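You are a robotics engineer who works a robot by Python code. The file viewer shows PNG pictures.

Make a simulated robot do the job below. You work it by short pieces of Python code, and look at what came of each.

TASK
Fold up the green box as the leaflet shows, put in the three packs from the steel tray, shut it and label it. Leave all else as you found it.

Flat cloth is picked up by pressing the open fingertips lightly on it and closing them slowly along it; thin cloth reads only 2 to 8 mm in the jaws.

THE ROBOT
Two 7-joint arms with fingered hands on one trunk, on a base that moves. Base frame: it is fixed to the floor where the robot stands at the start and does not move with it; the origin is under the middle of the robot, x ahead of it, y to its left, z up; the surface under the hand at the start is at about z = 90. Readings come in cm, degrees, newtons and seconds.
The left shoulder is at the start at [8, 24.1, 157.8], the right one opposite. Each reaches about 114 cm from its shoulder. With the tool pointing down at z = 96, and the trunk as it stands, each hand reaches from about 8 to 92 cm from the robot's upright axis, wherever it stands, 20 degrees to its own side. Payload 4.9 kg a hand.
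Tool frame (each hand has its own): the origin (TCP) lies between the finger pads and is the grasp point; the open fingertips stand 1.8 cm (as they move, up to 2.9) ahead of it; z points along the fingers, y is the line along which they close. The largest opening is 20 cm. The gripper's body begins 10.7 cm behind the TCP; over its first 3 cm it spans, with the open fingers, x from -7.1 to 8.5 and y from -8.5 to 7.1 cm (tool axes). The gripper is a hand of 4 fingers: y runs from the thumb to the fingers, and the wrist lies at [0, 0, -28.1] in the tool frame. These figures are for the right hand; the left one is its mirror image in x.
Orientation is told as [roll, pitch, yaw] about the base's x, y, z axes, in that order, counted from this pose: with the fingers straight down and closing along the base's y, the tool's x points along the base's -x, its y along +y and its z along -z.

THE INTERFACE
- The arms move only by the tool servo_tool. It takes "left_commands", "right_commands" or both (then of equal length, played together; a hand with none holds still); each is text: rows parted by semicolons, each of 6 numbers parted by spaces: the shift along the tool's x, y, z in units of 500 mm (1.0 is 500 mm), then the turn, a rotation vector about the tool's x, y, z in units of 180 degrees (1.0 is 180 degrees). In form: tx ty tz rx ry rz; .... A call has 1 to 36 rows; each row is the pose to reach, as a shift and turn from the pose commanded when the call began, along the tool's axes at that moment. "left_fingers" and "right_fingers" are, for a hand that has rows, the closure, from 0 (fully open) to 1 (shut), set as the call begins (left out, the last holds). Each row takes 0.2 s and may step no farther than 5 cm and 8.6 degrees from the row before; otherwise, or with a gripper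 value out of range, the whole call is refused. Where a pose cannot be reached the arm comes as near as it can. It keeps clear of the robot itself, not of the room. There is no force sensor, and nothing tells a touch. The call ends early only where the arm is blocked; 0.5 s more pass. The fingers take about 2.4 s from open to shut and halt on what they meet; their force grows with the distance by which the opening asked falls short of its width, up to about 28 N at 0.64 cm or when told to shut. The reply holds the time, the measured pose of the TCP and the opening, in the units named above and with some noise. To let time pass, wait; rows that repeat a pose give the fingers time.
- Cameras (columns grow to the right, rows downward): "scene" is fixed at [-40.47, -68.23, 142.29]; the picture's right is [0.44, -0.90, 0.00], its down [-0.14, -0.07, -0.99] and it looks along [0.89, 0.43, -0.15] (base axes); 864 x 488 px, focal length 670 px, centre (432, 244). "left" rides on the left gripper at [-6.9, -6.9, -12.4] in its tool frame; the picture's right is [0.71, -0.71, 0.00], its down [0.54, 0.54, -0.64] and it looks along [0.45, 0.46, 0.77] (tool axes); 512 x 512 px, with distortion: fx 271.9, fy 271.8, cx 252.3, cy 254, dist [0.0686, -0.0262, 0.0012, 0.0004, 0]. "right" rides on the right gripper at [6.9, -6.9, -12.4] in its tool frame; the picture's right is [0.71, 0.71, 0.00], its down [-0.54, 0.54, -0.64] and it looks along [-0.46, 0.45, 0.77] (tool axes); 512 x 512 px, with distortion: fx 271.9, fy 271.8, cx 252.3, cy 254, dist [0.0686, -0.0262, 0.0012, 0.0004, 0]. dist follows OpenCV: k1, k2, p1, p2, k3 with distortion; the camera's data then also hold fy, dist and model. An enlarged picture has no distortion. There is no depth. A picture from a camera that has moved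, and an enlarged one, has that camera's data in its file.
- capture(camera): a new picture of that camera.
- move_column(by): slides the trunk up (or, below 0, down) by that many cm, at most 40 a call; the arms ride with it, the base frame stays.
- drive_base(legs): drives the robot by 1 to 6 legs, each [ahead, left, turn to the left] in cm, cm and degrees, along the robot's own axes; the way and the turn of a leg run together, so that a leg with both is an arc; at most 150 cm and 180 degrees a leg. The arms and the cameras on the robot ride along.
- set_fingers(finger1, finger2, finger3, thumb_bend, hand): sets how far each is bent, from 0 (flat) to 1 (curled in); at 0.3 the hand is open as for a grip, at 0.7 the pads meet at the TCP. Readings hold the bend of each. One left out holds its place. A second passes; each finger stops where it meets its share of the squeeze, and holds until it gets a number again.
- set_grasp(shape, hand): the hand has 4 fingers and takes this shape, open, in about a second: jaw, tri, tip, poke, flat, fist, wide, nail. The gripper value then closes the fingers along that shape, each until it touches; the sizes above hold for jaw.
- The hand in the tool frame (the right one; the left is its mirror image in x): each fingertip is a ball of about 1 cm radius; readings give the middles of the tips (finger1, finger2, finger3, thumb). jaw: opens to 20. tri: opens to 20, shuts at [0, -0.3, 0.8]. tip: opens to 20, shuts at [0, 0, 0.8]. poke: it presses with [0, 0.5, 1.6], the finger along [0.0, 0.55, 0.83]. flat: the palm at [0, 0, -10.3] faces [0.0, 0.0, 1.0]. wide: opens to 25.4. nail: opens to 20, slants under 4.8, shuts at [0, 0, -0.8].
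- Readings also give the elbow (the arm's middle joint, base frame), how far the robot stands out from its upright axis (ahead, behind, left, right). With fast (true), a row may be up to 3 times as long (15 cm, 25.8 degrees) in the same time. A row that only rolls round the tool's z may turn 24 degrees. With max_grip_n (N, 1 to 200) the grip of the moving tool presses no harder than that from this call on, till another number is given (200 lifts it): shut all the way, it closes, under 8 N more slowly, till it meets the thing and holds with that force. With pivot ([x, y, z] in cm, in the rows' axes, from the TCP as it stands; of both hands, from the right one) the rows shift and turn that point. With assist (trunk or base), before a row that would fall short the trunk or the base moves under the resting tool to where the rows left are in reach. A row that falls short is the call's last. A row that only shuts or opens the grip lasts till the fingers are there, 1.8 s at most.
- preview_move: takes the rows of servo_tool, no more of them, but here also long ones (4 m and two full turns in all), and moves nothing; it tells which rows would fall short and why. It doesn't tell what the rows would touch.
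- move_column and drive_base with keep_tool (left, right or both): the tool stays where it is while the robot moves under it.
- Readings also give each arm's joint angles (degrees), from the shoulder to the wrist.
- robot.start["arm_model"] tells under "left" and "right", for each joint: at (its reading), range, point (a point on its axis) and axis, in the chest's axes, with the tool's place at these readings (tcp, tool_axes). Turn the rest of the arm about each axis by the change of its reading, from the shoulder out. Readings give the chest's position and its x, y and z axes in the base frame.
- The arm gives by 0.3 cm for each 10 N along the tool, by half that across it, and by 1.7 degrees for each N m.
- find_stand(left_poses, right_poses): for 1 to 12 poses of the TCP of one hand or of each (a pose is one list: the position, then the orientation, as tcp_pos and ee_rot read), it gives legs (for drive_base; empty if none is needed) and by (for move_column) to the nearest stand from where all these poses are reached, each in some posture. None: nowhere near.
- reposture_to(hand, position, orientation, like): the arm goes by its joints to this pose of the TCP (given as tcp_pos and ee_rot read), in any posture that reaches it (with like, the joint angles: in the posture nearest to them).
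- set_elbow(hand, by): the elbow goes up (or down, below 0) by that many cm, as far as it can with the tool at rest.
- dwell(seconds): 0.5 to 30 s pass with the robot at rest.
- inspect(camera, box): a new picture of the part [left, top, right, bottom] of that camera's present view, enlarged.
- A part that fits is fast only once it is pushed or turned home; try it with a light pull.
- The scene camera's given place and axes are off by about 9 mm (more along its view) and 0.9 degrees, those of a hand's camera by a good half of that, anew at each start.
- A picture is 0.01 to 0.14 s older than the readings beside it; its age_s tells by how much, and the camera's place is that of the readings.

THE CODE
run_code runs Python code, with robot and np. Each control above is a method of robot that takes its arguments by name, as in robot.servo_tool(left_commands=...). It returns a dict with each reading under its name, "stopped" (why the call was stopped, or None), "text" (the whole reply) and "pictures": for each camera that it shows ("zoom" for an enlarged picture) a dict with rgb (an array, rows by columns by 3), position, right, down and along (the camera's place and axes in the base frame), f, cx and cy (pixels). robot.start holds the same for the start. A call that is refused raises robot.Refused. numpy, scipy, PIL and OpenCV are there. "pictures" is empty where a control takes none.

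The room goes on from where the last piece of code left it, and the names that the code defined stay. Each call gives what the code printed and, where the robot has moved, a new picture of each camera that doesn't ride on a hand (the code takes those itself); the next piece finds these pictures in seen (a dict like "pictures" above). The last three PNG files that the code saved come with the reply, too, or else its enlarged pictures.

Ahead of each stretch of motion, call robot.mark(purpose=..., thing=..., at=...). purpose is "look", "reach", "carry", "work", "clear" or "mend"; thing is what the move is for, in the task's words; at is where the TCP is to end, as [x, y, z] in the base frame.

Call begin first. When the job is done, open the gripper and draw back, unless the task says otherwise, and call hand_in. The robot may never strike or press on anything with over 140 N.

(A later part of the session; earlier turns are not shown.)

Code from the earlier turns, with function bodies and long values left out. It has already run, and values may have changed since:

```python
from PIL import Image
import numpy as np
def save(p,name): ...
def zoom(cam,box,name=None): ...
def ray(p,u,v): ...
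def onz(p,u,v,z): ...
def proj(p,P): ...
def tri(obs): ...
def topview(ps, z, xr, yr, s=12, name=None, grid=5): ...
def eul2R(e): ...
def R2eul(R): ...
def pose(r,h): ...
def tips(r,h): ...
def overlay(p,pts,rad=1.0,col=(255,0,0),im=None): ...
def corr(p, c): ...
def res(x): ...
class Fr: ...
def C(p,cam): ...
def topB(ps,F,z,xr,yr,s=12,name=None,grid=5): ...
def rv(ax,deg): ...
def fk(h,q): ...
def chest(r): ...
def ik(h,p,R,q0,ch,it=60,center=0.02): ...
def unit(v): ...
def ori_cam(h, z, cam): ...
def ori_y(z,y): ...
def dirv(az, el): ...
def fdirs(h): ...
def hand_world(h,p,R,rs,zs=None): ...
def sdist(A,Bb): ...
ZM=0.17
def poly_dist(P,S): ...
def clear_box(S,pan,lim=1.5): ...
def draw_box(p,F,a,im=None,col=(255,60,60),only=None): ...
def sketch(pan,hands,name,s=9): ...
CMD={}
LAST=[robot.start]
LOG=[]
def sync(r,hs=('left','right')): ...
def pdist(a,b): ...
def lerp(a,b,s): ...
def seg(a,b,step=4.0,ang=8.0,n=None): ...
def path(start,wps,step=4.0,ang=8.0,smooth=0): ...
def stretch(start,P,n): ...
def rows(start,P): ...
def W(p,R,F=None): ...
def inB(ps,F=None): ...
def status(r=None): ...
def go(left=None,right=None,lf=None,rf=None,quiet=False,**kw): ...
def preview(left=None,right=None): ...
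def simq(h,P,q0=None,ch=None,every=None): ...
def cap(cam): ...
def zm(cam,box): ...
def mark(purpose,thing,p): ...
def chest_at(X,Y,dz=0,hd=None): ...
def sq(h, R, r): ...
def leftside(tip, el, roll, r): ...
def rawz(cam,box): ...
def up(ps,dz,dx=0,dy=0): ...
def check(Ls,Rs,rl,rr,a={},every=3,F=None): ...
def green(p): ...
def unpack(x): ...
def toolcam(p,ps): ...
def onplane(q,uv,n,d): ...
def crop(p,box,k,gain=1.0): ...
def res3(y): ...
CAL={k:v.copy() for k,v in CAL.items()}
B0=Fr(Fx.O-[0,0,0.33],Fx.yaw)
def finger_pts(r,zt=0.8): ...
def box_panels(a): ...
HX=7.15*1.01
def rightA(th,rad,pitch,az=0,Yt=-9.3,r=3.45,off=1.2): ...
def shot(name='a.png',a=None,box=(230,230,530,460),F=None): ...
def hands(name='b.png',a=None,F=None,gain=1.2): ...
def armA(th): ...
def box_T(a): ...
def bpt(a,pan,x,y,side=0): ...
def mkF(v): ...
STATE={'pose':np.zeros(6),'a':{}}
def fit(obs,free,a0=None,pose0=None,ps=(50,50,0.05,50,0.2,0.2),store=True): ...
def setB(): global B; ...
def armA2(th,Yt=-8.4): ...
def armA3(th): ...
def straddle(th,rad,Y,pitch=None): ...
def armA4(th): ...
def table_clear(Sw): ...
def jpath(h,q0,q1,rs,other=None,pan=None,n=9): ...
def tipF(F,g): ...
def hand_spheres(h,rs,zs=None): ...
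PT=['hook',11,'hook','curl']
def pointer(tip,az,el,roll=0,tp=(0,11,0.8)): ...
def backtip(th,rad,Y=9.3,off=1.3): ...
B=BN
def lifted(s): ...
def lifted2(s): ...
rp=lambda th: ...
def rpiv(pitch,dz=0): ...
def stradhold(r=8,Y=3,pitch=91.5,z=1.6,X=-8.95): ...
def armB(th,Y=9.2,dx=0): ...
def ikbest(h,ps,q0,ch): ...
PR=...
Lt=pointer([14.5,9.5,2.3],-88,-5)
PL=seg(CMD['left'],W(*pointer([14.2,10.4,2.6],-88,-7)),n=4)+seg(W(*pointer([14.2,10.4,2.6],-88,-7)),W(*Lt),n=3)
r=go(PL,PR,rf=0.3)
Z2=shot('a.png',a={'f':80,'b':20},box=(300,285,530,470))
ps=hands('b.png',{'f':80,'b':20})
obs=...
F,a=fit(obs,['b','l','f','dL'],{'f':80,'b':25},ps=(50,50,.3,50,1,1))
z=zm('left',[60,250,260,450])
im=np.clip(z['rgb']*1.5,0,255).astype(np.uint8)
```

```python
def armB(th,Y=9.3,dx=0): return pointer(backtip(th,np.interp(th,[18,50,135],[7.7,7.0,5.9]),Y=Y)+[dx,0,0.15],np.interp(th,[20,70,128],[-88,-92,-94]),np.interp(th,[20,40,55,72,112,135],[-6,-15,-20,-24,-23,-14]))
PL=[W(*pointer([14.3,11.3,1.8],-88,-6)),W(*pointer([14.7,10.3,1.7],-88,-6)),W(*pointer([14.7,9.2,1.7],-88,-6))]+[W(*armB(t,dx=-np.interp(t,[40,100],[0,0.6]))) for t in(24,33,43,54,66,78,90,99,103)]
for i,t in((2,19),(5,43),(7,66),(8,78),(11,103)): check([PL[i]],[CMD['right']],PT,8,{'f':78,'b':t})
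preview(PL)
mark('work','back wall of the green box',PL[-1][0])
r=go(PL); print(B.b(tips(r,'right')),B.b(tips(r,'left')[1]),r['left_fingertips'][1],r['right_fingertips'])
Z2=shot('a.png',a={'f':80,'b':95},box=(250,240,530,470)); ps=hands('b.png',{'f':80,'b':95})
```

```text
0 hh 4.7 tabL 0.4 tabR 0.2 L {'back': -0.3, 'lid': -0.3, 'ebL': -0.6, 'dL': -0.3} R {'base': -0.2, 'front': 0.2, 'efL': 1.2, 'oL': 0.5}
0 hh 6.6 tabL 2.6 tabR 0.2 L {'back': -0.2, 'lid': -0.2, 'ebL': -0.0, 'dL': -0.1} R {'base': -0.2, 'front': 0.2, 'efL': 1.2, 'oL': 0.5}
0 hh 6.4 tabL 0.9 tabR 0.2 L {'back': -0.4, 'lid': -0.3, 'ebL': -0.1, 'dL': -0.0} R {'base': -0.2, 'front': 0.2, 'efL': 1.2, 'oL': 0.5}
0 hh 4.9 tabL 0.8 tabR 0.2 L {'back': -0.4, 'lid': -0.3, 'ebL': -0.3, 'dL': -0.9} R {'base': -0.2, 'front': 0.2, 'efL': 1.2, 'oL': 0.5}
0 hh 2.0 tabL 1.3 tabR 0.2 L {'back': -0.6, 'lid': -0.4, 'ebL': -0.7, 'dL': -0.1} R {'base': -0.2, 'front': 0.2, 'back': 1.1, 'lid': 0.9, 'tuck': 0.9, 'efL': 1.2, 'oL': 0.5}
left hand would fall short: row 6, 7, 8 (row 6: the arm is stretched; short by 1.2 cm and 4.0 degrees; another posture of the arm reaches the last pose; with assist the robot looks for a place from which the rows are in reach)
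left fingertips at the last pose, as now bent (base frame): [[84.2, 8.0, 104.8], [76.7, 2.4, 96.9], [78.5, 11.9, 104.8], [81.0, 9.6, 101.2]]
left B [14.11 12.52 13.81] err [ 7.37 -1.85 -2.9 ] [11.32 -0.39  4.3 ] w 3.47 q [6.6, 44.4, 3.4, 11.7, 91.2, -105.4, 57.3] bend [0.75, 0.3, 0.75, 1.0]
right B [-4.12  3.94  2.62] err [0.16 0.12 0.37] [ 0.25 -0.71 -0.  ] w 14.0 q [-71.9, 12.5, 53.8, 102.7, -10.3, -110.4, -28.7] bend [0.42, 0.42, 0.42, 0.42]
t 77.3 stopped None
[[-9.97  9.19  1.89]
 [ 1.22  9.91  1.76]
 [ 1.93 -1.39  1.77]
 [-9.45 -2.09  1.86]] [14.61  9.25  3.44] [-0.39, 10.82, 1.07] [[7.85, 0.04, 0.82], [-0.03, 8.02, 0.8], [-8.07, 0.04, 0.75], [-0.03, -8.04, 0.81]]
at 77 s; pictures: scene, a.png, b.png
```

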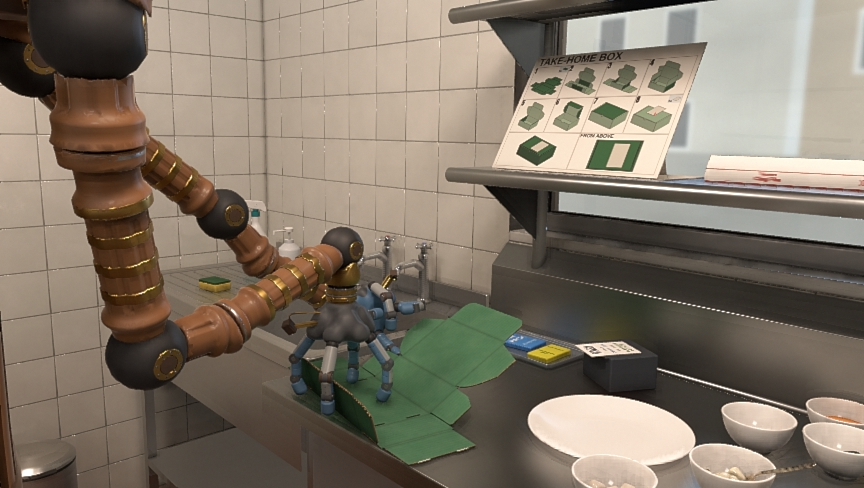

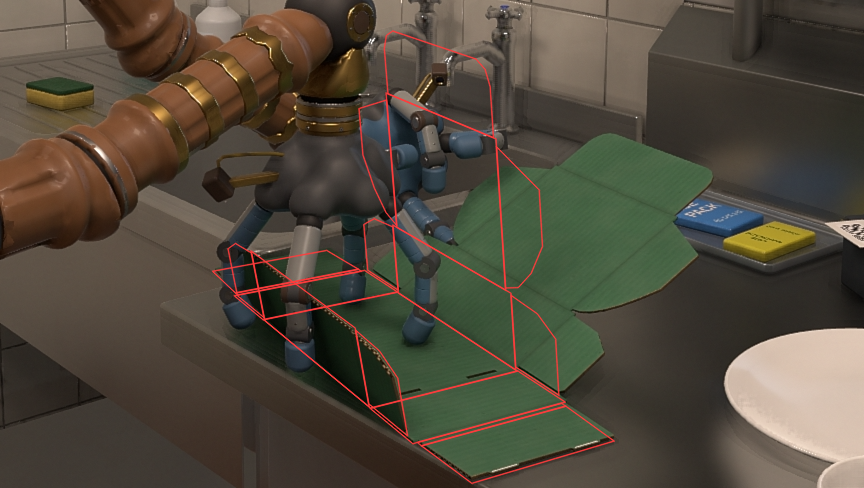

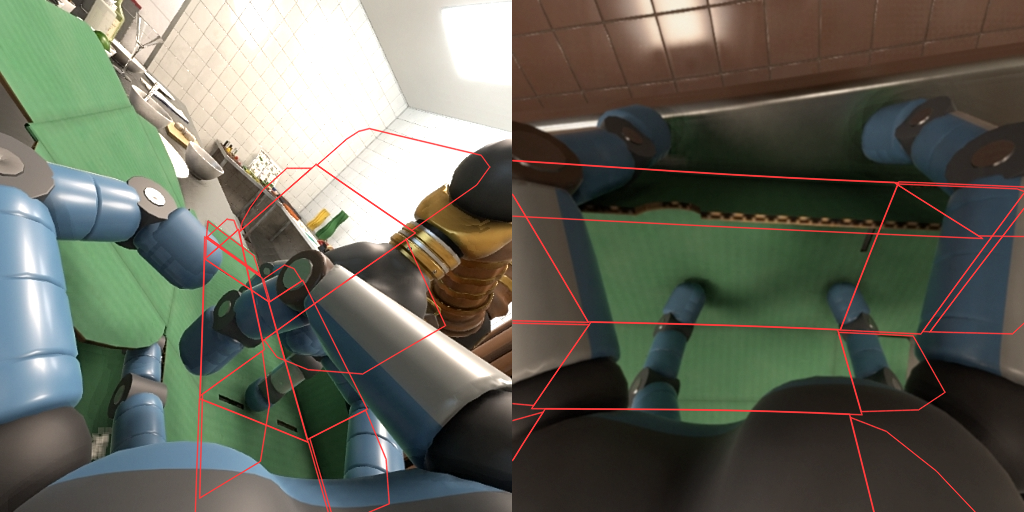

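```python
print(LOG[-1][1][:600]); print([k for k in LAST[0] if k not in robot.start])
_go=go
def reach_ok(left=None,right=None):
    a={}; n=max(len(P) for P in(left,right) if P)
    for h,P in(('left',left),('right',right)):
        if P:
            P=list(P)+[P[-1]]*(n-len(P))
            if n>36: P=stretch(CMD[h],P,36)
            a[h+'_commands']=rows(CMD[h],P)
    t=robot.preview_move(**a)['text']; return t.startswith('every row is in reach'),t
def go(left=None,right=None,force=False,**kw):
    ok,t=reach_ok(left,right)
    if not ok and not force: raise RuntimeError('NOT RUN: '+t)
    r=_go(left,right,**kw)
    for h in('left','right'):
        d,an=pdist(CMD[h],pose(r,h))
        if d>1.5 or an>4: print('!!',h,'is off by',d,an,r['text'][-300:])
    return r
sync(LAST[0],['left'])
mark('work','back wall of the green box',W(*armB(103))[0])
r=robot.move_column(by=-2.3,keep_tool='both'); LAST[0]=r; status(r)
def armB(th,Y=9.3,dx=0): return pointer(backtip(th,np.interp(th,[18,50,135],[7.7,7.1,5.9]),Y=Y)+[dx,0,0.15],np.interp(th,[20,60,90,128],[-88,-89,-93,-94]),np.interp(th,[20,40,55,72,112,135],[-6,-14,-19,-24,-23,-14]))
PL=[W(*armB(t,dx=-np.interp(t,[40,100],[0,0.6]))) for t in(43,54,66,78,90,99,103)]
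print(reach_ok(PL)[1],B.b(tips(r,'left')[1]))
```

```text
clock: 77.3
left_tcp_pos: [84.63, 1.56, 103.5]
left_ee_rot: [-101.9, -0.2, -29.8]
left_gripper_width: 3.47
left_shape: fingers
left_bend: [0.75, 0.3, 0.75, 1.0]
left_fingertips: [[-3.53, 0.02, -3.85], [-0.39, 10.82, 1.07], [3.4, 0.05, -3.9], [0.02, 3.48, -4.92]]
left_joint angles: [6.6, 44.4, 3.4, 11.7, 91.2, -105.4, 57.3]
left_elbow: [67.78, 36.24, 124.47]
left hand out of reach, approached as far as the arm can: row 6 (row 6: the arm is stretched; short by 1.2 cm and 4.0 degrees)
right_tcp_pos: [64.58, 3.58, 92.31]
right_ee_rot: [-0.4, 0.7, -72.6]
right_gripper_width: 14.0
right_shape: jaw
r
['left hand out of reach, approached as far as the arm can', "left joints allow a turn about the tool's z of"]
left B [14.16 12.45 14.02] err [ 0.04 -0.07  0.21] [ 0.2 -0.1  0. ] w 3.48 q [4.2, 35.4, 8.0, 33.5, 91.7, -105.6, 70.3] bend [0.75, 0.3, 0.75, 1.0]
right B [-4.14  3.92  2.49] err [0.14 0.1  0.24] [-0.24 -0.81  0.1 ] w 14.0 q [-71.4, 13.7, 53.4, 104.9, -11.9, -113.2, -29.8] bend [0.42, 0.42, 0.42, 0.42]
t 78.9 stopped None
every row is in reach
left fingertips at the last pose, as now bent (base frame): [[84.1, 7.9, 105.1], [76.5, 2.3, 97.1], [78.4, 11.8, 105.1], [80.9, 9.5, 101.5]] [14.67  9.22  3.64]
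at 79 s; pictures: scene
```

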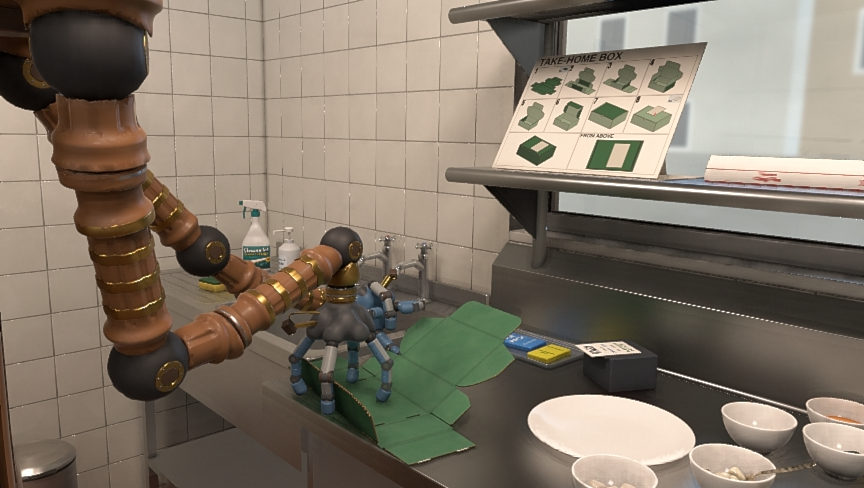

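```python
print(PL[-1][0]+PL[-1][1]@np.array(LAST[0]['left_fingertips'][1]))
r=go(PL); print(B.b(tips(r,'right')),B.b(tips(r,'left')[1]),r['left_fingertips'][1],r['right_fingertips'])
Z2=shot('a.png',a={'f':80,'b':95},box=(250,240,530,470)); ps=hands('b.png',{'f':80,'b':95})
```

```text
[76.63  2.37 96.92]
left B [ 6.81 14.42 16.93] err [0.05 0.06 0.18] [ 0.34 -1.82  1.01] w 3.47 q [1.8, 25.9, 12.7, 46.5, 101.6, -114.0, 77.5] bend [0.76, 0.28, 0.75, 1.0]
right B [-4.28  3.9   2.56] err [-0.    0.08  0.31] [-0.11 -0.52  0.  ] w 13.96 q [-71.4, 13.7, 53.5, 105.0, -11.7, -113.5, -29.8] bend [0.42, 0.42, 0.42, 0.42]
t 80.8 stopped None
[[-10.24   9.26   1.9 ]
 [  0.95   9.84   1.63]
 [  1.61  -1.34   1.7 ]
 [ -9.64  -2.21   1.89]] [7.95 9.23 7.13] [-1.05, 11.06, 0.93] [[8.01, 0.06, 0.74], [0.03, 7.93, 0.82], [-7.89, 0.01, 0.77], [-0.06, -8.11, 0.78]]
at 81 s; pictures: scene, a.png, b.png
```

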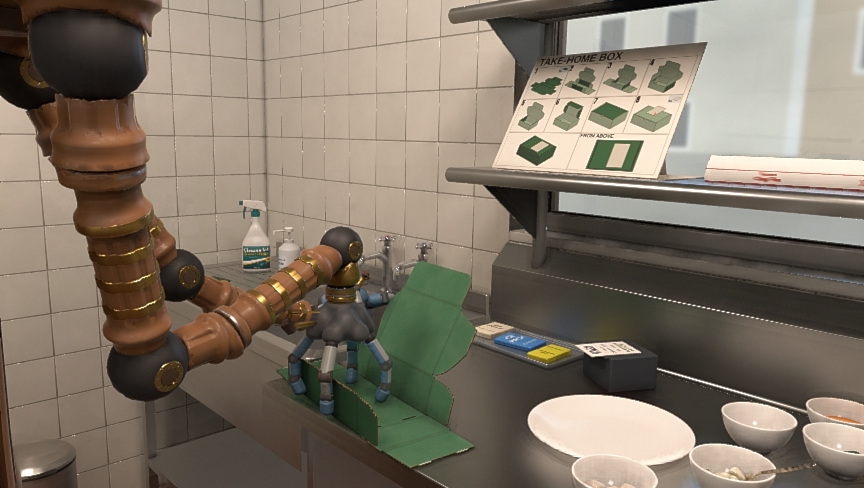

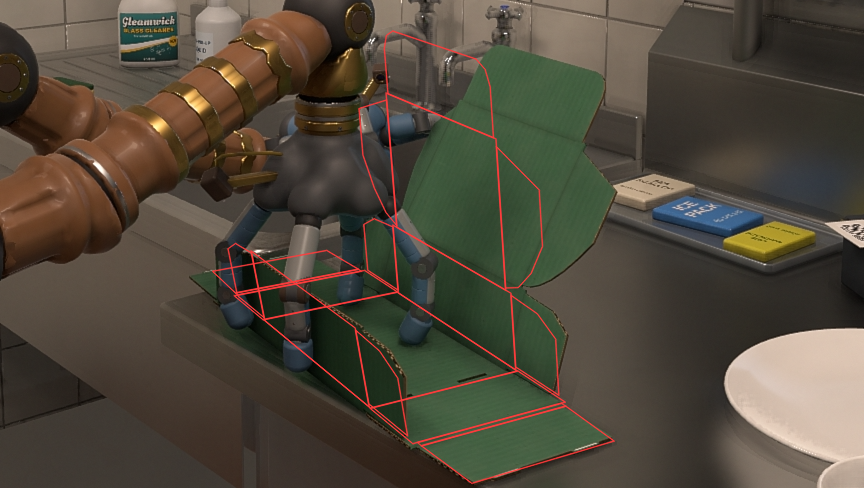

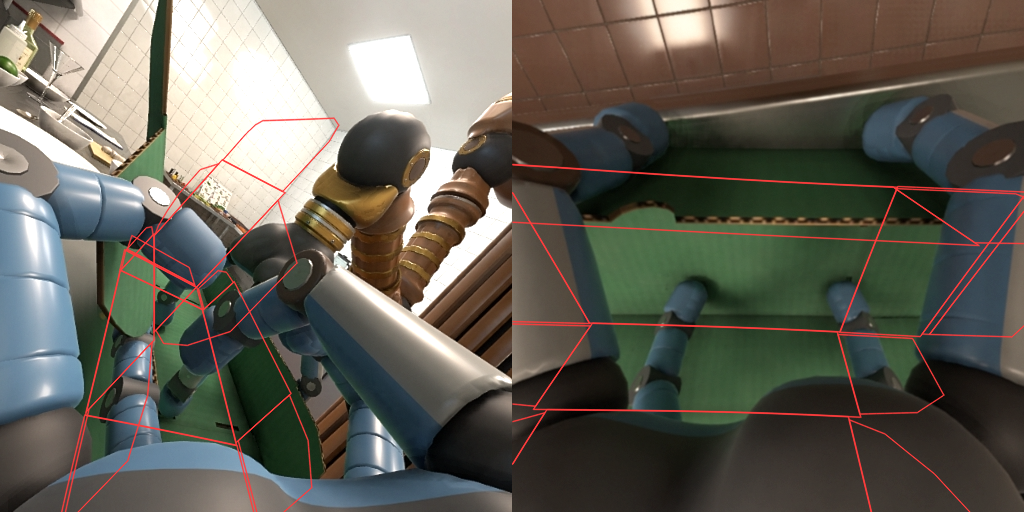

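```python
Z3=shot('a.png',box=(370,250,490,440)); Z4=shot('b.png',box=(330,380,490,470)); z=zm('left',[40,100,300,460]); Image.fromarray(np.clip(z['rgb']*1.3,0,255).astype(np.uint8)).save('c.png')
```

```text
at 81 s; pictures: a.png, b.png, c.png
```

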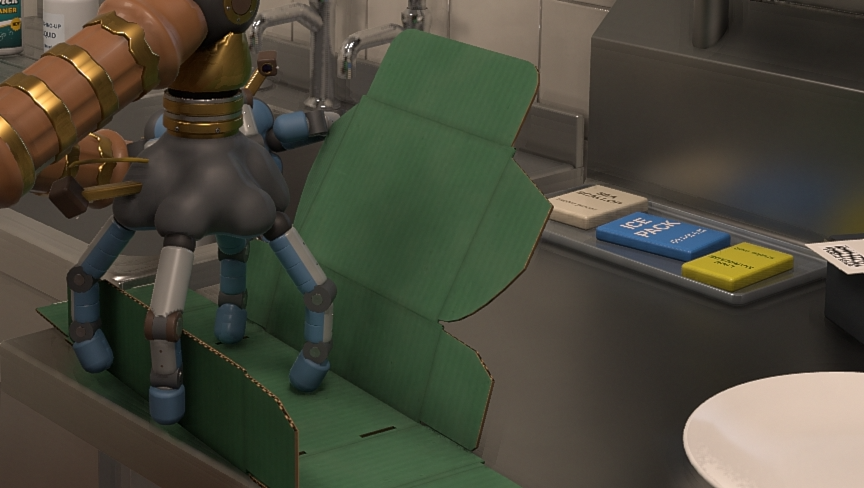

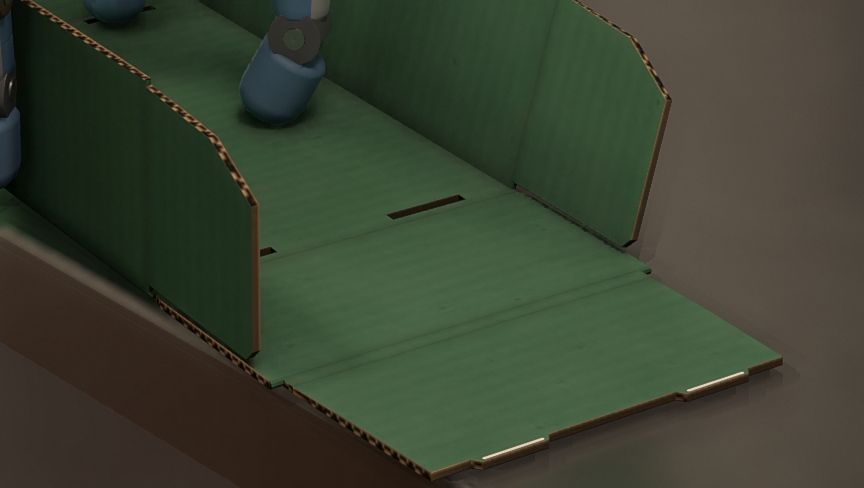

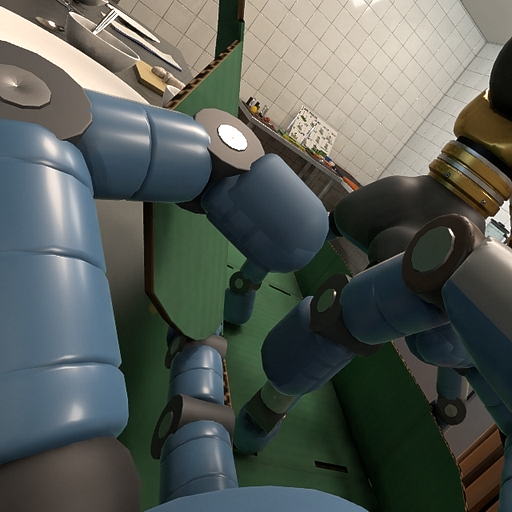

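```python
obs=[(Z4,(782,358),'iR',6.5,-26.2,1),(Z4,(432,472),'iR',-6.5,-26.2,1),(Z4,(426,207),'base',3.75,-10.6,1),(Z4,(650,269),'oR',7.2,-18.45,1),(Z4,(668,99),'ebR',12.5,-17.6,0),(Z4,(256,205),'efR',-12.5,-17.6,0),(Z4,(149,82),'front',-14.3,-10.9,0),(Z4,(634,38),'ebR',13.85,-15,0),
(Z3,(551,207),'dR',25.2,-16.4,0),(Z3,(513,149),'lid',28.1,-10.05,1),(Z3,(364,96),'lid',28.1,10.05,1),(Z3,(440,322),'lid',14.5,-10.05,1),(Z3,(36,307),'iL',-6.5,26.2,1),(ps[1],(163,212),'front',-14.35,1.0,0),(z,(331,466),'base',-3.75,10.6,1),(z,(148,287),'dL',20.3,16.4,0),(z,(240,41),'lid',27.6,10.05,0)]
F,a=fit(obs,['b','l','f','dL','t'],{'f':85,'b':78,'l':-10,'dL':-30},ps=(50,50,.3,50,1,1)); setB()
print(B.b(tips(LAST[0],'left')),B.b(tips(LAST[0],'right')))
S=hand_world('left',*pose(LAST[0],'left'),PT); Sb=np.c_[B.b(S[:,:3]),S[:,3]]; print(clear_box(Sb,box_panels(a)))
im=draw_box(z,F,a,np.clip(z['rgb']*1.3,0,255).astype(np.uint8))
for s_ in S[:15]: overlay(z,s_[:3],s_[3],col=(255,255,0),im=im)
Image.fromarray(im).save('a.png'); Image.fromarray(draw_box(Z3,F,a)).save('b.png')
S2=hand_world('right',*pose(LAST[0],'right'),8); sketch(box_panels(a),[Sb,np.c_[B.b(S2[:,:3]),S2[:,3]]],'c.png');
```

```text
pose [-4.4  -3.99  0.21 -1.38  0.    0.1 ] {'b': (np.float64(73.4), np.float64(1.2)), 'l': (np.float64(-12.1), np.float64(1.7)), 'f': (np.float64(90.1), np.float64(1.3)), 'dL': (np.float64(-21.0), np.float64(1.6)), 't': (np.float64(0.0), np.float64(100.0))} res mm [1.8 2.5 0.4 1.  1.8 1.  1.1 0.3 1.6 0.9 1.6 2.3 0.4 7.  2.5 3.8 2.3]
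[[12.89 18.04 15.51]
 [ 9.97  9.41  7.13]
 [ 6.02 18.5  15.26]
 [ 9.47 17.82 11.81]] [[-8.21 10.27  1.9 ]
 [ 3.   10.34  1.63]
 [ 3.15 -0.86  1.7 ]
 [-8.12 -1.21  1.89]]
{'back': -1.2, 'lid': -0.9, 'ebL': -1.3, 'dL': -0.7}
at 81 s; pictures: a.png, b.png, c.png
```

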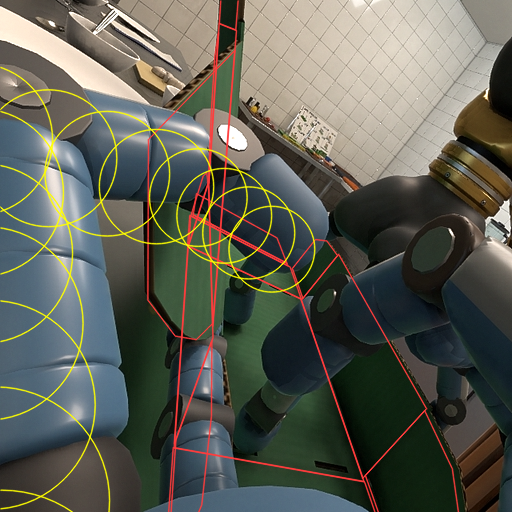

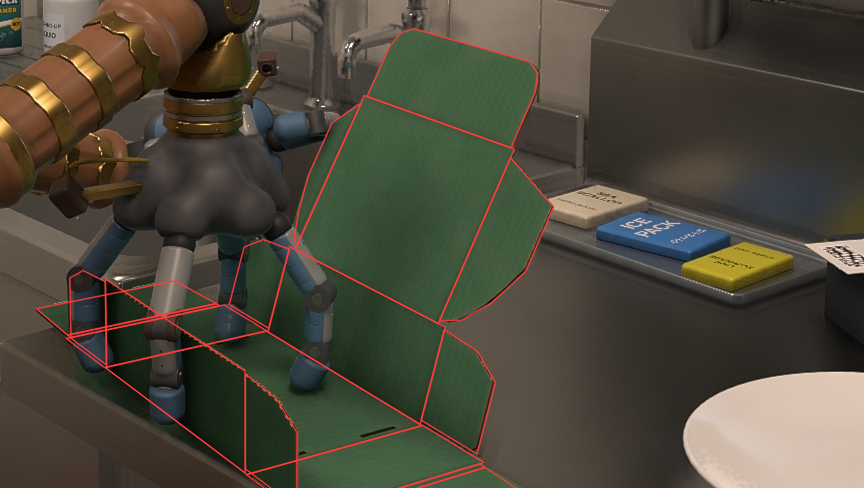

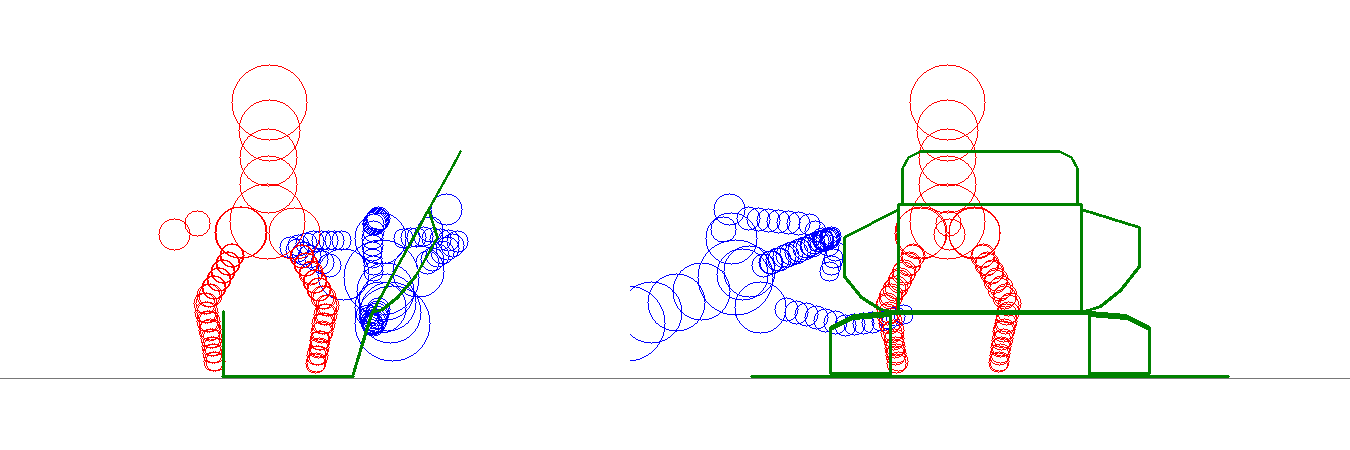

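```python
HOOK=np.array([[5.5,-11],[9.3,-5.2],[5.9,-2.8],[3.45,-3.9]])
def armC(th,Y=10.1):
    t=np.radians(th); k=np.interp(th,[50,75,105,135],[0.3,1.1,1.3,0.7])
    tip=backtip(th,np.interp(th,[50,75,135],[7.3,7.1,6.0]),Y=Y)+k*np.array([-np.sin(t),0,np.cos(t)])
    return pointer(tip,np.interp(th,[50,80,92,102,118,135],[-84,-81,-90,-100,-103,-98]),np.interp(th,[40,60,75,115,135],[-16,-21,-23.5,-22.5,-16]))
print(inB(CMD['left'])[0]+inB(CMD['left'])[1]@[0,11,.8])
for t in(60,68,74,80,86,92,97,102,108,114,120,128,135):
    S=hand_world('left',*W(*armC(t)),PT); S2=np.r_[S[:15],S[30:]]; Sb=np.c_[B.b(S2[:,:3]),S2[:,3]]
    print(t,round(table_clear(S),1),clear_box(Sb,box_panels({'b':t,'f':88})))
PL=[lerp(CMD['left'],W(*armC(75)),0.5)]+[W(*armC(t)) for t in(75,81,87,92,97,101)]
print([np.round(pdist(a,b),1) for a,b in zip([CMD['left']]+PL,PL)]); print(reach_ok(PL+[W(*armC(t)) for t in(108,116,124,132,135)])[1])
```

```text
[8.48 9.55 6.95]
60 1.8 {'dL': 0.2}
68 1.7 {'dL': 0.8}
74 1.4 {'dL': 1.2}
80 1.5 {'dL': 1.1}
86 1.6 {'dL': 0.1}
92 1.6 {'dL': -0.2}
97 1.5 {'dL': 0.6}
102 1.4 {'dL': 1.2}
108 1.2 {'dL': 1.0}
114 1.0 {'dL': 0.8}
120 1.6 {'dL': 0.9}
128 2.5 {'dL': 1.4}
135 3.2 {}
[array([0.4, 7.2]), array([0.4, 7.2]), array([0.8, 0.3]), array([0.4, 4.5]), array([0.3, 3.8]), array([0.2, 5. ]), array([0.2, 4. ])]
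every row is in reach
left fingertips at the last pose, as now bent (base frame): [[79.4, 9.8, 104.2], [72.9, 4.9, 94.8], [73.8, 13.7, 104.1], [76.6, 11.7, 100.5]]
at 81 s; pictures: scene
```

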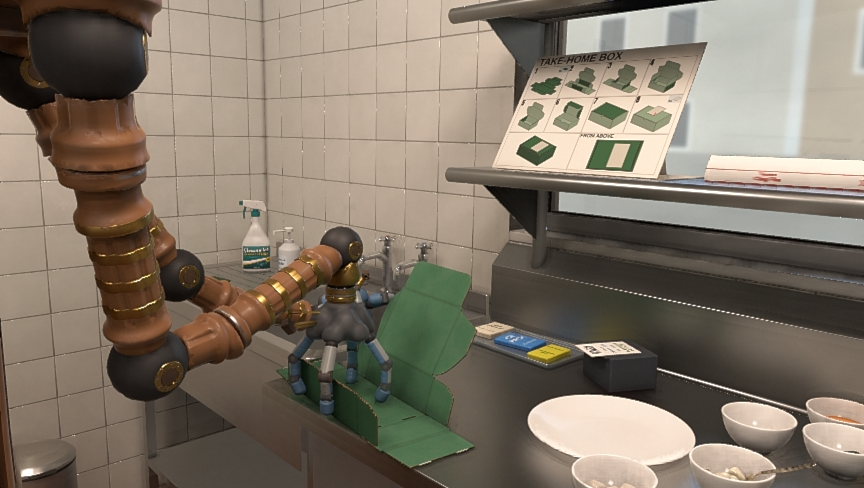

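```python
r=go(PL); print(B.b(tips(r,'right')),B.b(tips(r,'left')[1]),r['left_fingertips'][1],r['right_fingertips'])
Z3=shot('a.png',a={'f':90,'b':98},box=(320,240,490,470)); ps=hands('b.png',{'f':90,'b':98})
```

```text
left B [ 6.66 15.03 17.06] err [-0.11 -0.02  0.4 ] [-0.17 -0.78  0.07] w 3.41 q [6.4, 24.0, 3.9, 49.2, 106.2, -115.1, 80.3] bend [0.76, 0.31, 0.75, 1.0]
right B [-2.43  4.67  2.55] err [0.07 0.1  0.3 ] [ 0.08 -0.72  0.1 ] w 14.13 q [-71.3, 13.7, 53.5, 105.1, -11.7, -113.5, -30.0] bend [0.42, 0.41, 0.42, 0.42]
t 82.8 stopped None
[[-8.15 10.29  1.89]
 [ 3.26 10.43  1.69]
 [ 3.37 -0.98  1.67]
 [-7.95 -1.04  1.87]] [6.7  9.7  7.93] [-0.74, 10.47, 1.29] [[8.01, 0.06, 0.74], [-0.08, 8.1, 0.79], [-8.1, -0.01, 0.79], [-0.02, -7.93, 0.75]]
at 83 s; pictures: scene, a.png, b.png
```

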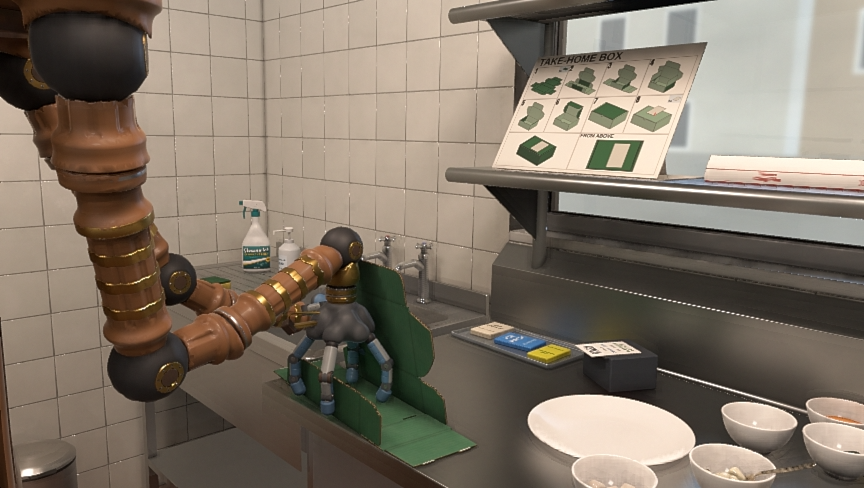

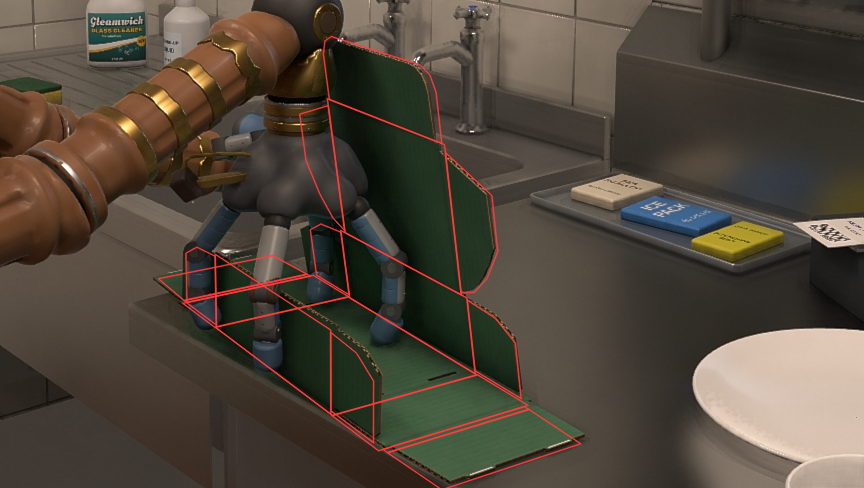

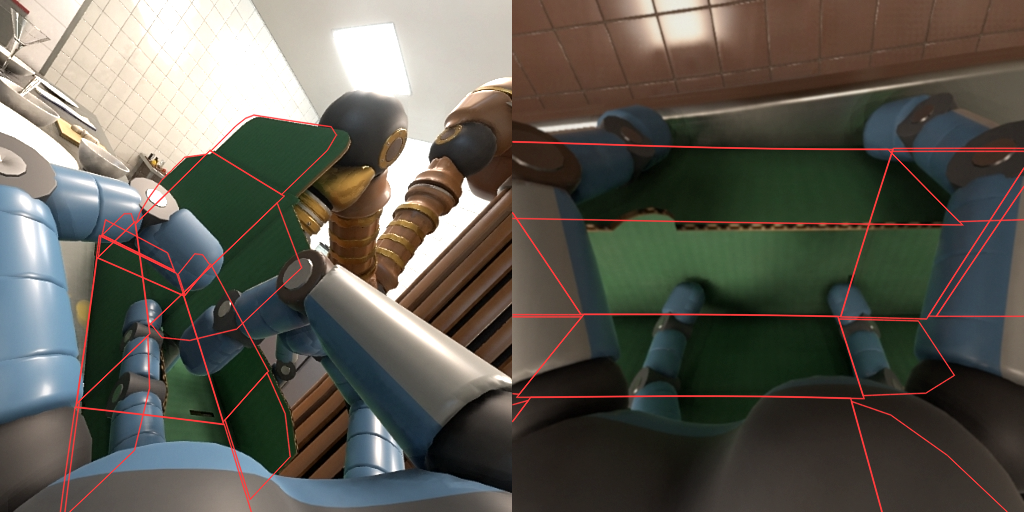

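```python
def armC(th,Y=10.0,back=False):
    t=np.radians(th); k=np.interp(th,[50,75,105,135],[0.3,1.1,1.0,0.7])*(0.45 if back else 1)
    tip=backtip(th,np.interp(th,[50,75,100,135],[7.6,7.4,6.9,6.5]),Y=Y)+k*np.array([-np.sin(t),0,np.cos(t)])
    return pointer(tip,np.interp(th,[50,80,92,102,118,135],[-84,-81,-90,-100,-103,-98]),np.interp(th,[40,60,75,115,135],[-16,-21,-23.5,-22.5,-16]))
seq=[(103,85,7.2),(107,77.5,6.4),(112,70,5.6),(117,62,5.5),(122,54,5.5),(126,46,5.5),(129,43,5.5),(129,43,5.5)]
back=[(122,44),(112,47),(102,52),(95,58),(88,64),(80,70),(70,75),(60,79),(52,82)]
PL=[W(*armC(t)) for t,p,r_ in seq]+[W(*armC(t,back=True)) for t,p in back]
PR=[W(*stradhold(r=r_,Y=np.interp(p,[60,90],[5.6,4.6]),pitch=p,z=1.8,X=-8.1)) for t,p,r_ in seq]+[W(*stradhold(r=5.5,Y=5.6,pitch=p,z=1.9,X=np.interp(t,[52,100],[-9.2,-8.1]))) for t,p in back]
for i,(t,p,r_) in enumerate(seq): print(t,p,end=' '); check([PL[i]],[PR[i]],PT,r_,{'f':88,'b':t})
print(np.max([pdist(a,b) for a,b in zip([CMD['left']]+PL,PL)],0),np.max([pdist(a,b) for a,b in zip([CMD['right']]+PR,PR)],0)); print(reach_ok(PL,PR)[1])
```

```text
103 85 0 hh 0.9 tabL 1.7 tabR 0.6 L {'back': -1.0, 'lid': -0.9, 'ebL': -0.9, 'dL': -0.7} R {'base': 0.6, 'front': -0.5, 'back': 1.4, 'lid': 0.6, 'efL': 0.1, 'ebL': 1.5, 'dL': 0.6, 'oL': 1.0}
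107 77.5 0 hh 2.2 tabL 1.6 tabR 0.6 L {'back': -0.9, 'lid': -0.8, 'ebL': -0.9, 'dL': -0.7} R {'base': 0.6, 'front': -0.5, 'lid': 1.3, 'efL': 0.4, 'dL': 1.3, 'oL': 1.2}
112 70 0 hh 3.4 tabL 1.5 tabR 0.6 L {'back': -0.9, 'lid': -0.7, 'ebL': -0.8, 'dL': -0.6} R {'base': 0.6, 'front': -0.5, 'efL': 0.7, 'oL': 1.4}
117 62 0 hh 3.6 tabL 1.6 tabR 0.7 L {'back': -0.8, 'lid': -0.6, 'ebL': -0.8, 'dL': -0.5} R {'base': 0.6, 'front': -0.5, 'efL': 0.5, 'oL': 1.3}
122 54 0 hh 3.6 tabL 2.2 tabR 0.6 L {'back': -0.8, 'lid': -0.6, 'ebL': -0.8, 'dL': -0.4} R {'base': 0.6, 'front': -0.5, 'lid': 1.1, 'efL': 0.4, 'dL': 1.1, 'oL': 1.2}
126 46 0 hh 4.1 tabL 2.7 tabR 0.6 L {'back': -0.8, 'lid': -0.5, 'ebL': -0.8, 'dL': -0.3} R {'base': 0.6, 'front': -0.5, 'lid': 0.9, 'efL': 0.4, 'dL': 0.9, 'oL': 1.2}
129 43 0 hh 4.3 tabL 3.0 tabR 0.6 L {'back': -0.7, 'lid': -0.4, 'ebL': -0.8, 'dL': -0.3} R {'base': 0.6, 'front': -0.5, 'lid': 0.3, 'efL': 0.4, 'dL': 0.3, 'oL': 1.2}
129 43 0 hh 4.3 tabL 3.0 tabR 0.6 L {'back': -0.7, 'lid': -0.4, 'ebL': -0.8, 'dL': -0.3} R {'base': 0.6, 'front': -0.5, 'lid': 0.3, 'efL': 0.4, 'dL': 0.3, 'oL': 1.2}
[1.53 7.  ] [1.01 8.  ]
every row is in reach
left fingertips at the last pose, as now bent (base frame): [[86.5, 7.3, 104.3], [80.9, 0.6, 96.1], [80.2, 9.8, 104.3], [83.3, 8.3, 100.7]]
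right fingertips at the last pose, as now bent (base frame): [[60.2, 13.4, 91.4], [70.2, 8.1, 93.0], [64.7, -1.9, 93.0], [55.0, 3.5, 91.4]]
at 83 s; pictures: scene
```

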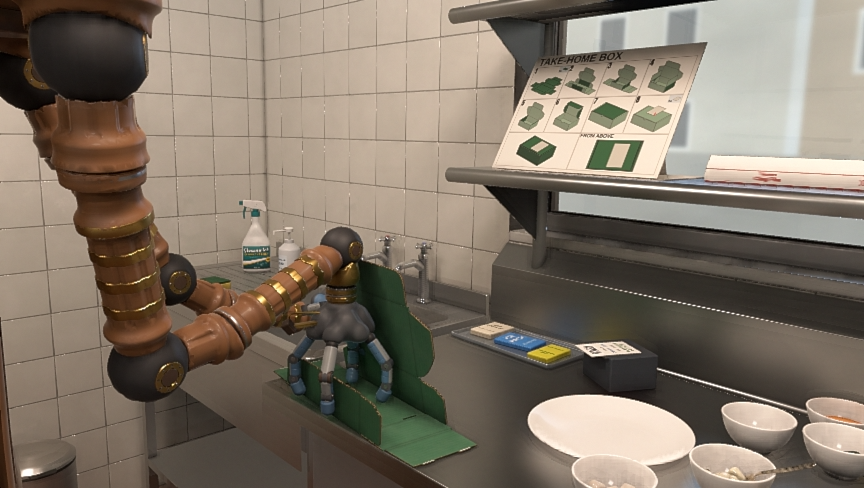

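```python
r=go(PL,PR,rf=1-9/20); print(B.b(tips(r,'right')),B.b(tips(r,'left')[1]),r['left_fingertips'][1],B0.b(r['right_elbow']))
Z3=shot('a.png',a={'f':75,'b':58},box=(300,240,530,470)); ps=hands('b.png',{'f':75,'b':58})
```

```text
left B [12.01 14.14 16.05] err [-0.3  -0.17  0.31] [-0.07 -0.31 -0.33] w 3.42 q [11.3, 20.9, -4.2, 55.1, 109.2, -98.1, 77.4] bend [0.76, 0.31, 0.75, 1.0]
right B [-5.35  5.57  3.32] err [ 0.11 -0.03  0.08] [ 0.05 -0.13 -0.14] w 9.09 q [-75.2, 2.9, 45.7, 114.2, -6.7, -108.9, -16.2] bend [0.52, 0.52, 0.52, 0.52]
t 86.7 stopped None
[[-9.02  9.57  1.94]
 [-1.44  9.43  3.  ]
 [-1.49  1.77  3.11]
 [-9.11  1.76  1.95]] [12.86  9.62  6.48] [-0.33, 10.54, 1.2] [-47.89 -17.2   16.99]
at 87 s; pictures: scene, a.png, b.png
```

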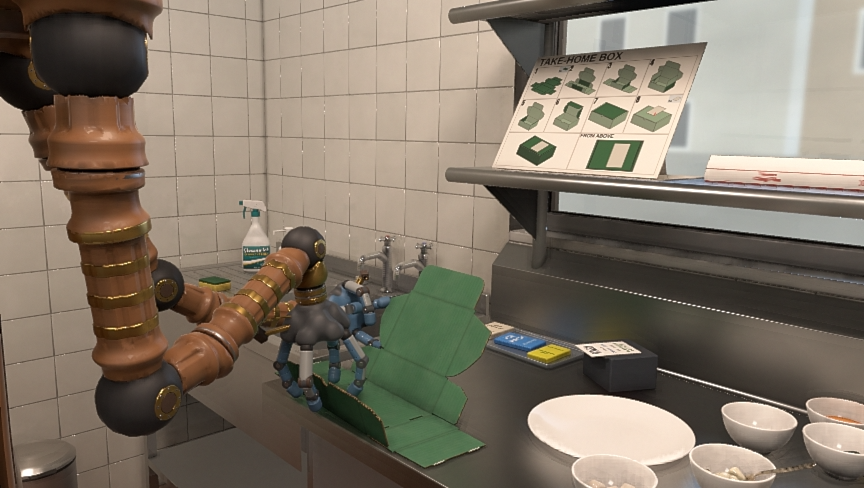

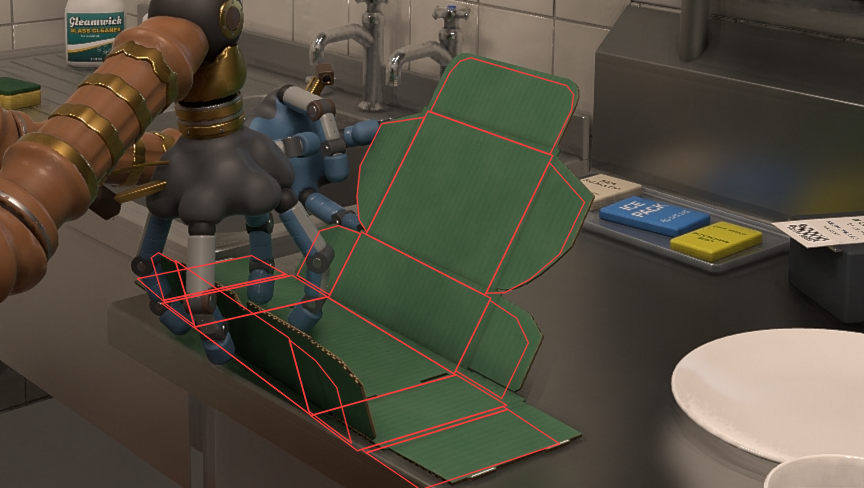

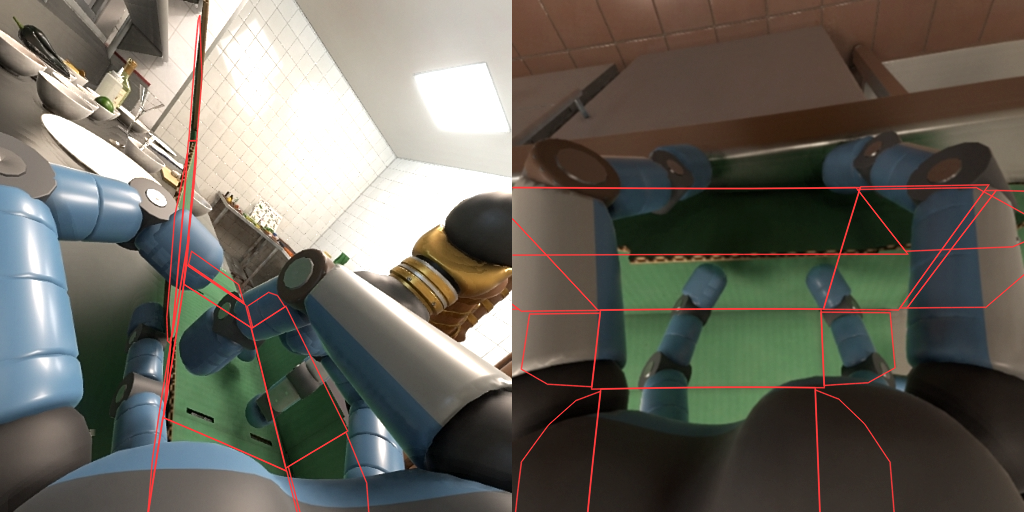

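```python
Z4=shot('b.png',box=(335,380,495,470))
obs=[(Z3,(582,435),'iR',6.5,-26.2,1),(Z3,(459,480),'iR',-6.5,-26.2,1),(Z3,(436,377),'base',3.75,-10.6,1),(Z3,(542,335),'ebR',12.5,-17.6,0),(Z3,(364,392),'efR',-12.5,-17.6,0),(Z3,(592,195),'dR',25.2,-16.4,0),(Z3,(556,153),'lid',28.1,-10.05,1),(Z3,(427,110),'lid',28.1,10.05,1),(Z3,(499,292),'lid',14.5,-10.05,1),(Z3,(381,121),'dL',25.2,16.4,0),(Z3,(134,281),'iL',-6.5,26.2,1),
(ps[0],(200,413),'base',3.75,10.6,1),(ps[0],(262,438),'base',-3.75,10.6,1),(ps[1],(118,260),'front',-14.35,1.0,0)]
F,a=fit(obs,['b','l','f','dL'],{'f':75,'b':57,'l':0,'dL':0},ps=(50,50,.3,50,1,1)); setB()
print(B.b(tips(LAST[0],'left')[1]),B.b(tips(LAST[0],'right')))
Image.fromarray(draw_box(Z3,F,a)).save('a.png'); Image.fromarray(draw_box(Z4,F,a)).save('b.png')
```

```text
pose [-3.8  -4.96  0.19  1.84 -0.25 -0.01] {'b': (np.float64(56.7), np.float64(2.3)), 'l': (np.float64(2.2), np.float64(3.6)), 'f': (np.float64(73.2), np.float64(1.8)), 'dL': (np.float64(-3.3), np.float64(2.6))} res mm [1.7 5.  0.4 4.1 3.5 4.1 4.6 3.4 2.6 1.9 0.2 1.4 2.6 7.3]
[12.81  9.87  6.48] [[-9.04 11.05  1.94]
 [-1.48 10.49  3.  ]
 [-1.96  2.84  3.11]
 [-9.57  3.26  1.95]]
at 87 s; pictures: a.png, b.png
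```

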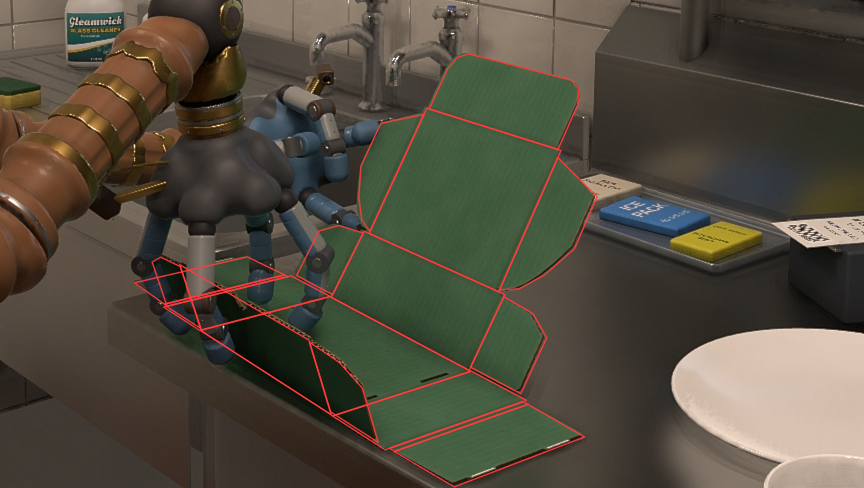

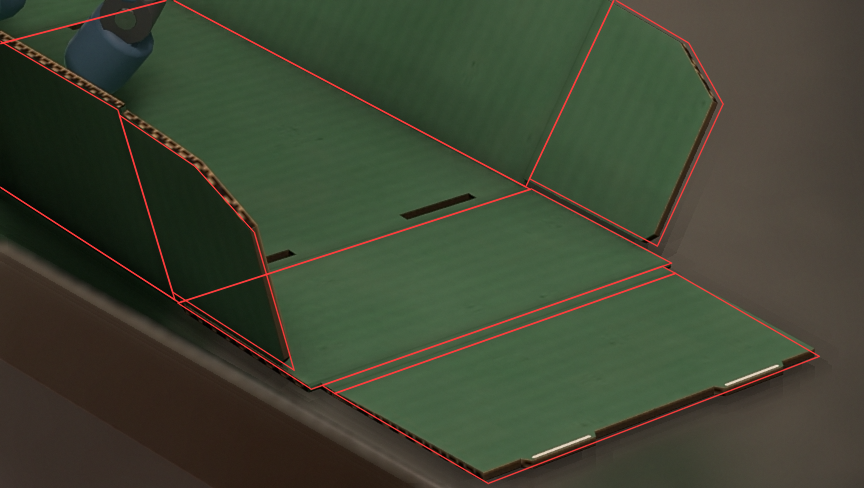

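```python
def C(p,cam):
    q=corr(p,CAL[cam]); q['cam']=cam; q['raw']=p; return q
STORE=[]; _fit=fit
def fit(obs,free,a0=None,**kw):
    F,a=_fit(obs,free,a0,**kw); STORE.append((obs,list(free),dict(a),F)); return F,a
def eartip(side,wall,be,th,h=3.9,o=1.15,a=None):
    t,b=np.radians([th,be]); sx=1 if wall=='b' else -1
    a=np.interp(be,[0,170],[5.5,4.5]) if a is None else a
    er=np.array([sx*np.cos(t),0,np.sin(t)]); en=np.array([-sx*np.sin(t),0,np.cos(t)])
    return np.array([sx*HX,side*11.0,ZM+0.1])+h*er+(a*np.cos(b)+o*np.sin(b))*np.array([0,side,0])+(a*np.sin(b)-o*np.cos(b))*en
thb=lambda be:np.interp(be,[0,45,90,130,170],[55,60,56,46,34]); thf=lambda be:np.interp(be,[0,45,90,130,170],[73,79,74,70,66])
def ebL(be): return pointer(eartip(1,'b',be,thb(be)),-88,np.interp(be,[0,60],[-4,0]),roll=np.interp(be,[0,90],[-10,-35]))
def efL(be): return pointer(eartip(1,'f',be,thf(be)),-90,2,roll=0)
Hh=stradhold(r=7,Y=-2.2,pitch=89.5,z=1.45,X=-9.35)
print(ebL(90)[0]-eartip(1,'b',90,56))
for be in(0,30,60,90,120,150,170):
    print('b',be,eartip(1,'b',be,thb(be)),end=' '); check([W(*ebL(be))],[W(*Hh)],PT,7,{'f':76,'b':thb(be),'ebL':be})
for be in(0,30,60,90,120,150,170):
    print('f',be,eartip(1,'f',be,thf(be)),end=' '); check([W(*efL(be))],[W(*Hh)],PT,7,{'f':thf(be),'b':55,'ebL':80,'efL':be})
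```

```text
[6.28 1.02 9.01]
b 0 [10.4  16.5   2.81] 0 hh 13.0 tabL 1.6 tabR 0.3 L {'ebL': -0.3} R {'base': 0.1, 'front': 0.3}
b 30 [ 7.85 16.19  4.46] 0 hh 11.1 tabL 3.3 tabR 0.3 L {'ebL': -0.2} R {'base': 0.1, 'front': 0.3}
b 60 [ 5.93 14.57  5.62] 0 hh 8.6 tabL 4.5 tabR 0.3 L {'ebL': -0.2, 'dL': 0.8} R {'base': 0.1, 'front': 0.3}
b 90 [ 5.28 12.15  6.28] 0 hh 6.1 tabL 5.1 tabR 0.3 L {'ebL': -0.2, 'dL': -1.2} R {'base': 0.1, 'front': 0.3}
b 120 [6.27 9.6  6.32] 0 hh 4.3 tabL 5.2 tabR 0.3 L {'ebL': -0.1, 'dL': -1.1} R {'base': 0.1, 'front': 0.3}
b 150 [8.08 7.58 5.31] 0 hh 4.7 tabL 4.2 tabR 0.3 L {'lid': 0.2, 'ebL': -0.1, 'dL': -1.3} R {'base': 0.1, 'front': 0.3}
b 170 [9.38 6.77 4.04] 0 hh 6.0 tabL 2.9 tabR 0.3 L {'back': 0.7, 'lid': -0.6, 'ebL': -0.1, 'dL': -1.2} R {'base': 0.1, 'front': 0.3}
f 0 [-9.46 16.5   3.66] 0 hh 10.4 tabL 2.5 tabR 0.3 L {'efL': -0.3} R {'base': 0.1, 'front': 0.0, 'efR': 1.5}
f 30 [-6.48 16.19  4.44] 0 hh 10.6 tabL 3.3 tabR 0.3 L {'efL': -0.2} R {'base': 0.1, 'front': 0.4}
f 60 [-4.29 14.57  4.93] 0 hh 9.8 tabL 3.8 tabR 0.3 L {'efL': -0.2} R {'base': 0.1, 'front': 0.4}
f 90 [-3.52 12.15  5.39] 0 hh 7.3 tabL 4.2 tabR 0.3 L {'efL': -0.2} R {'base': 0.1, 'front': 0.1}
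f 120 [-4.02  9.6   5.5 ] 0 hh 5.6 tabL 4.3 tabR 0.3 L {'efL': -0.1} R {'base': 0.1, 'front': -0.2, 'efR': 1.3}
f 150 [-5.62  7.58  5.12] 0 hh 3.6 tabL 4.0 tabR 0.3 L {'efL': -0.1} R {'base': 0.1, 'front': -0.6, 'efR': 1.2}
f 170 [-7.06  6.77  4.61] 0 hh 2.0 tabL 3.5 tabR 0.3 L {'front': 0.6, 'efL': -0.1} R {'base': 0.1, 'front': -0.9, 'efL': 0.7, 'efR': 1.1}
at 87 s; pictures: none, as the robot has not moved
```

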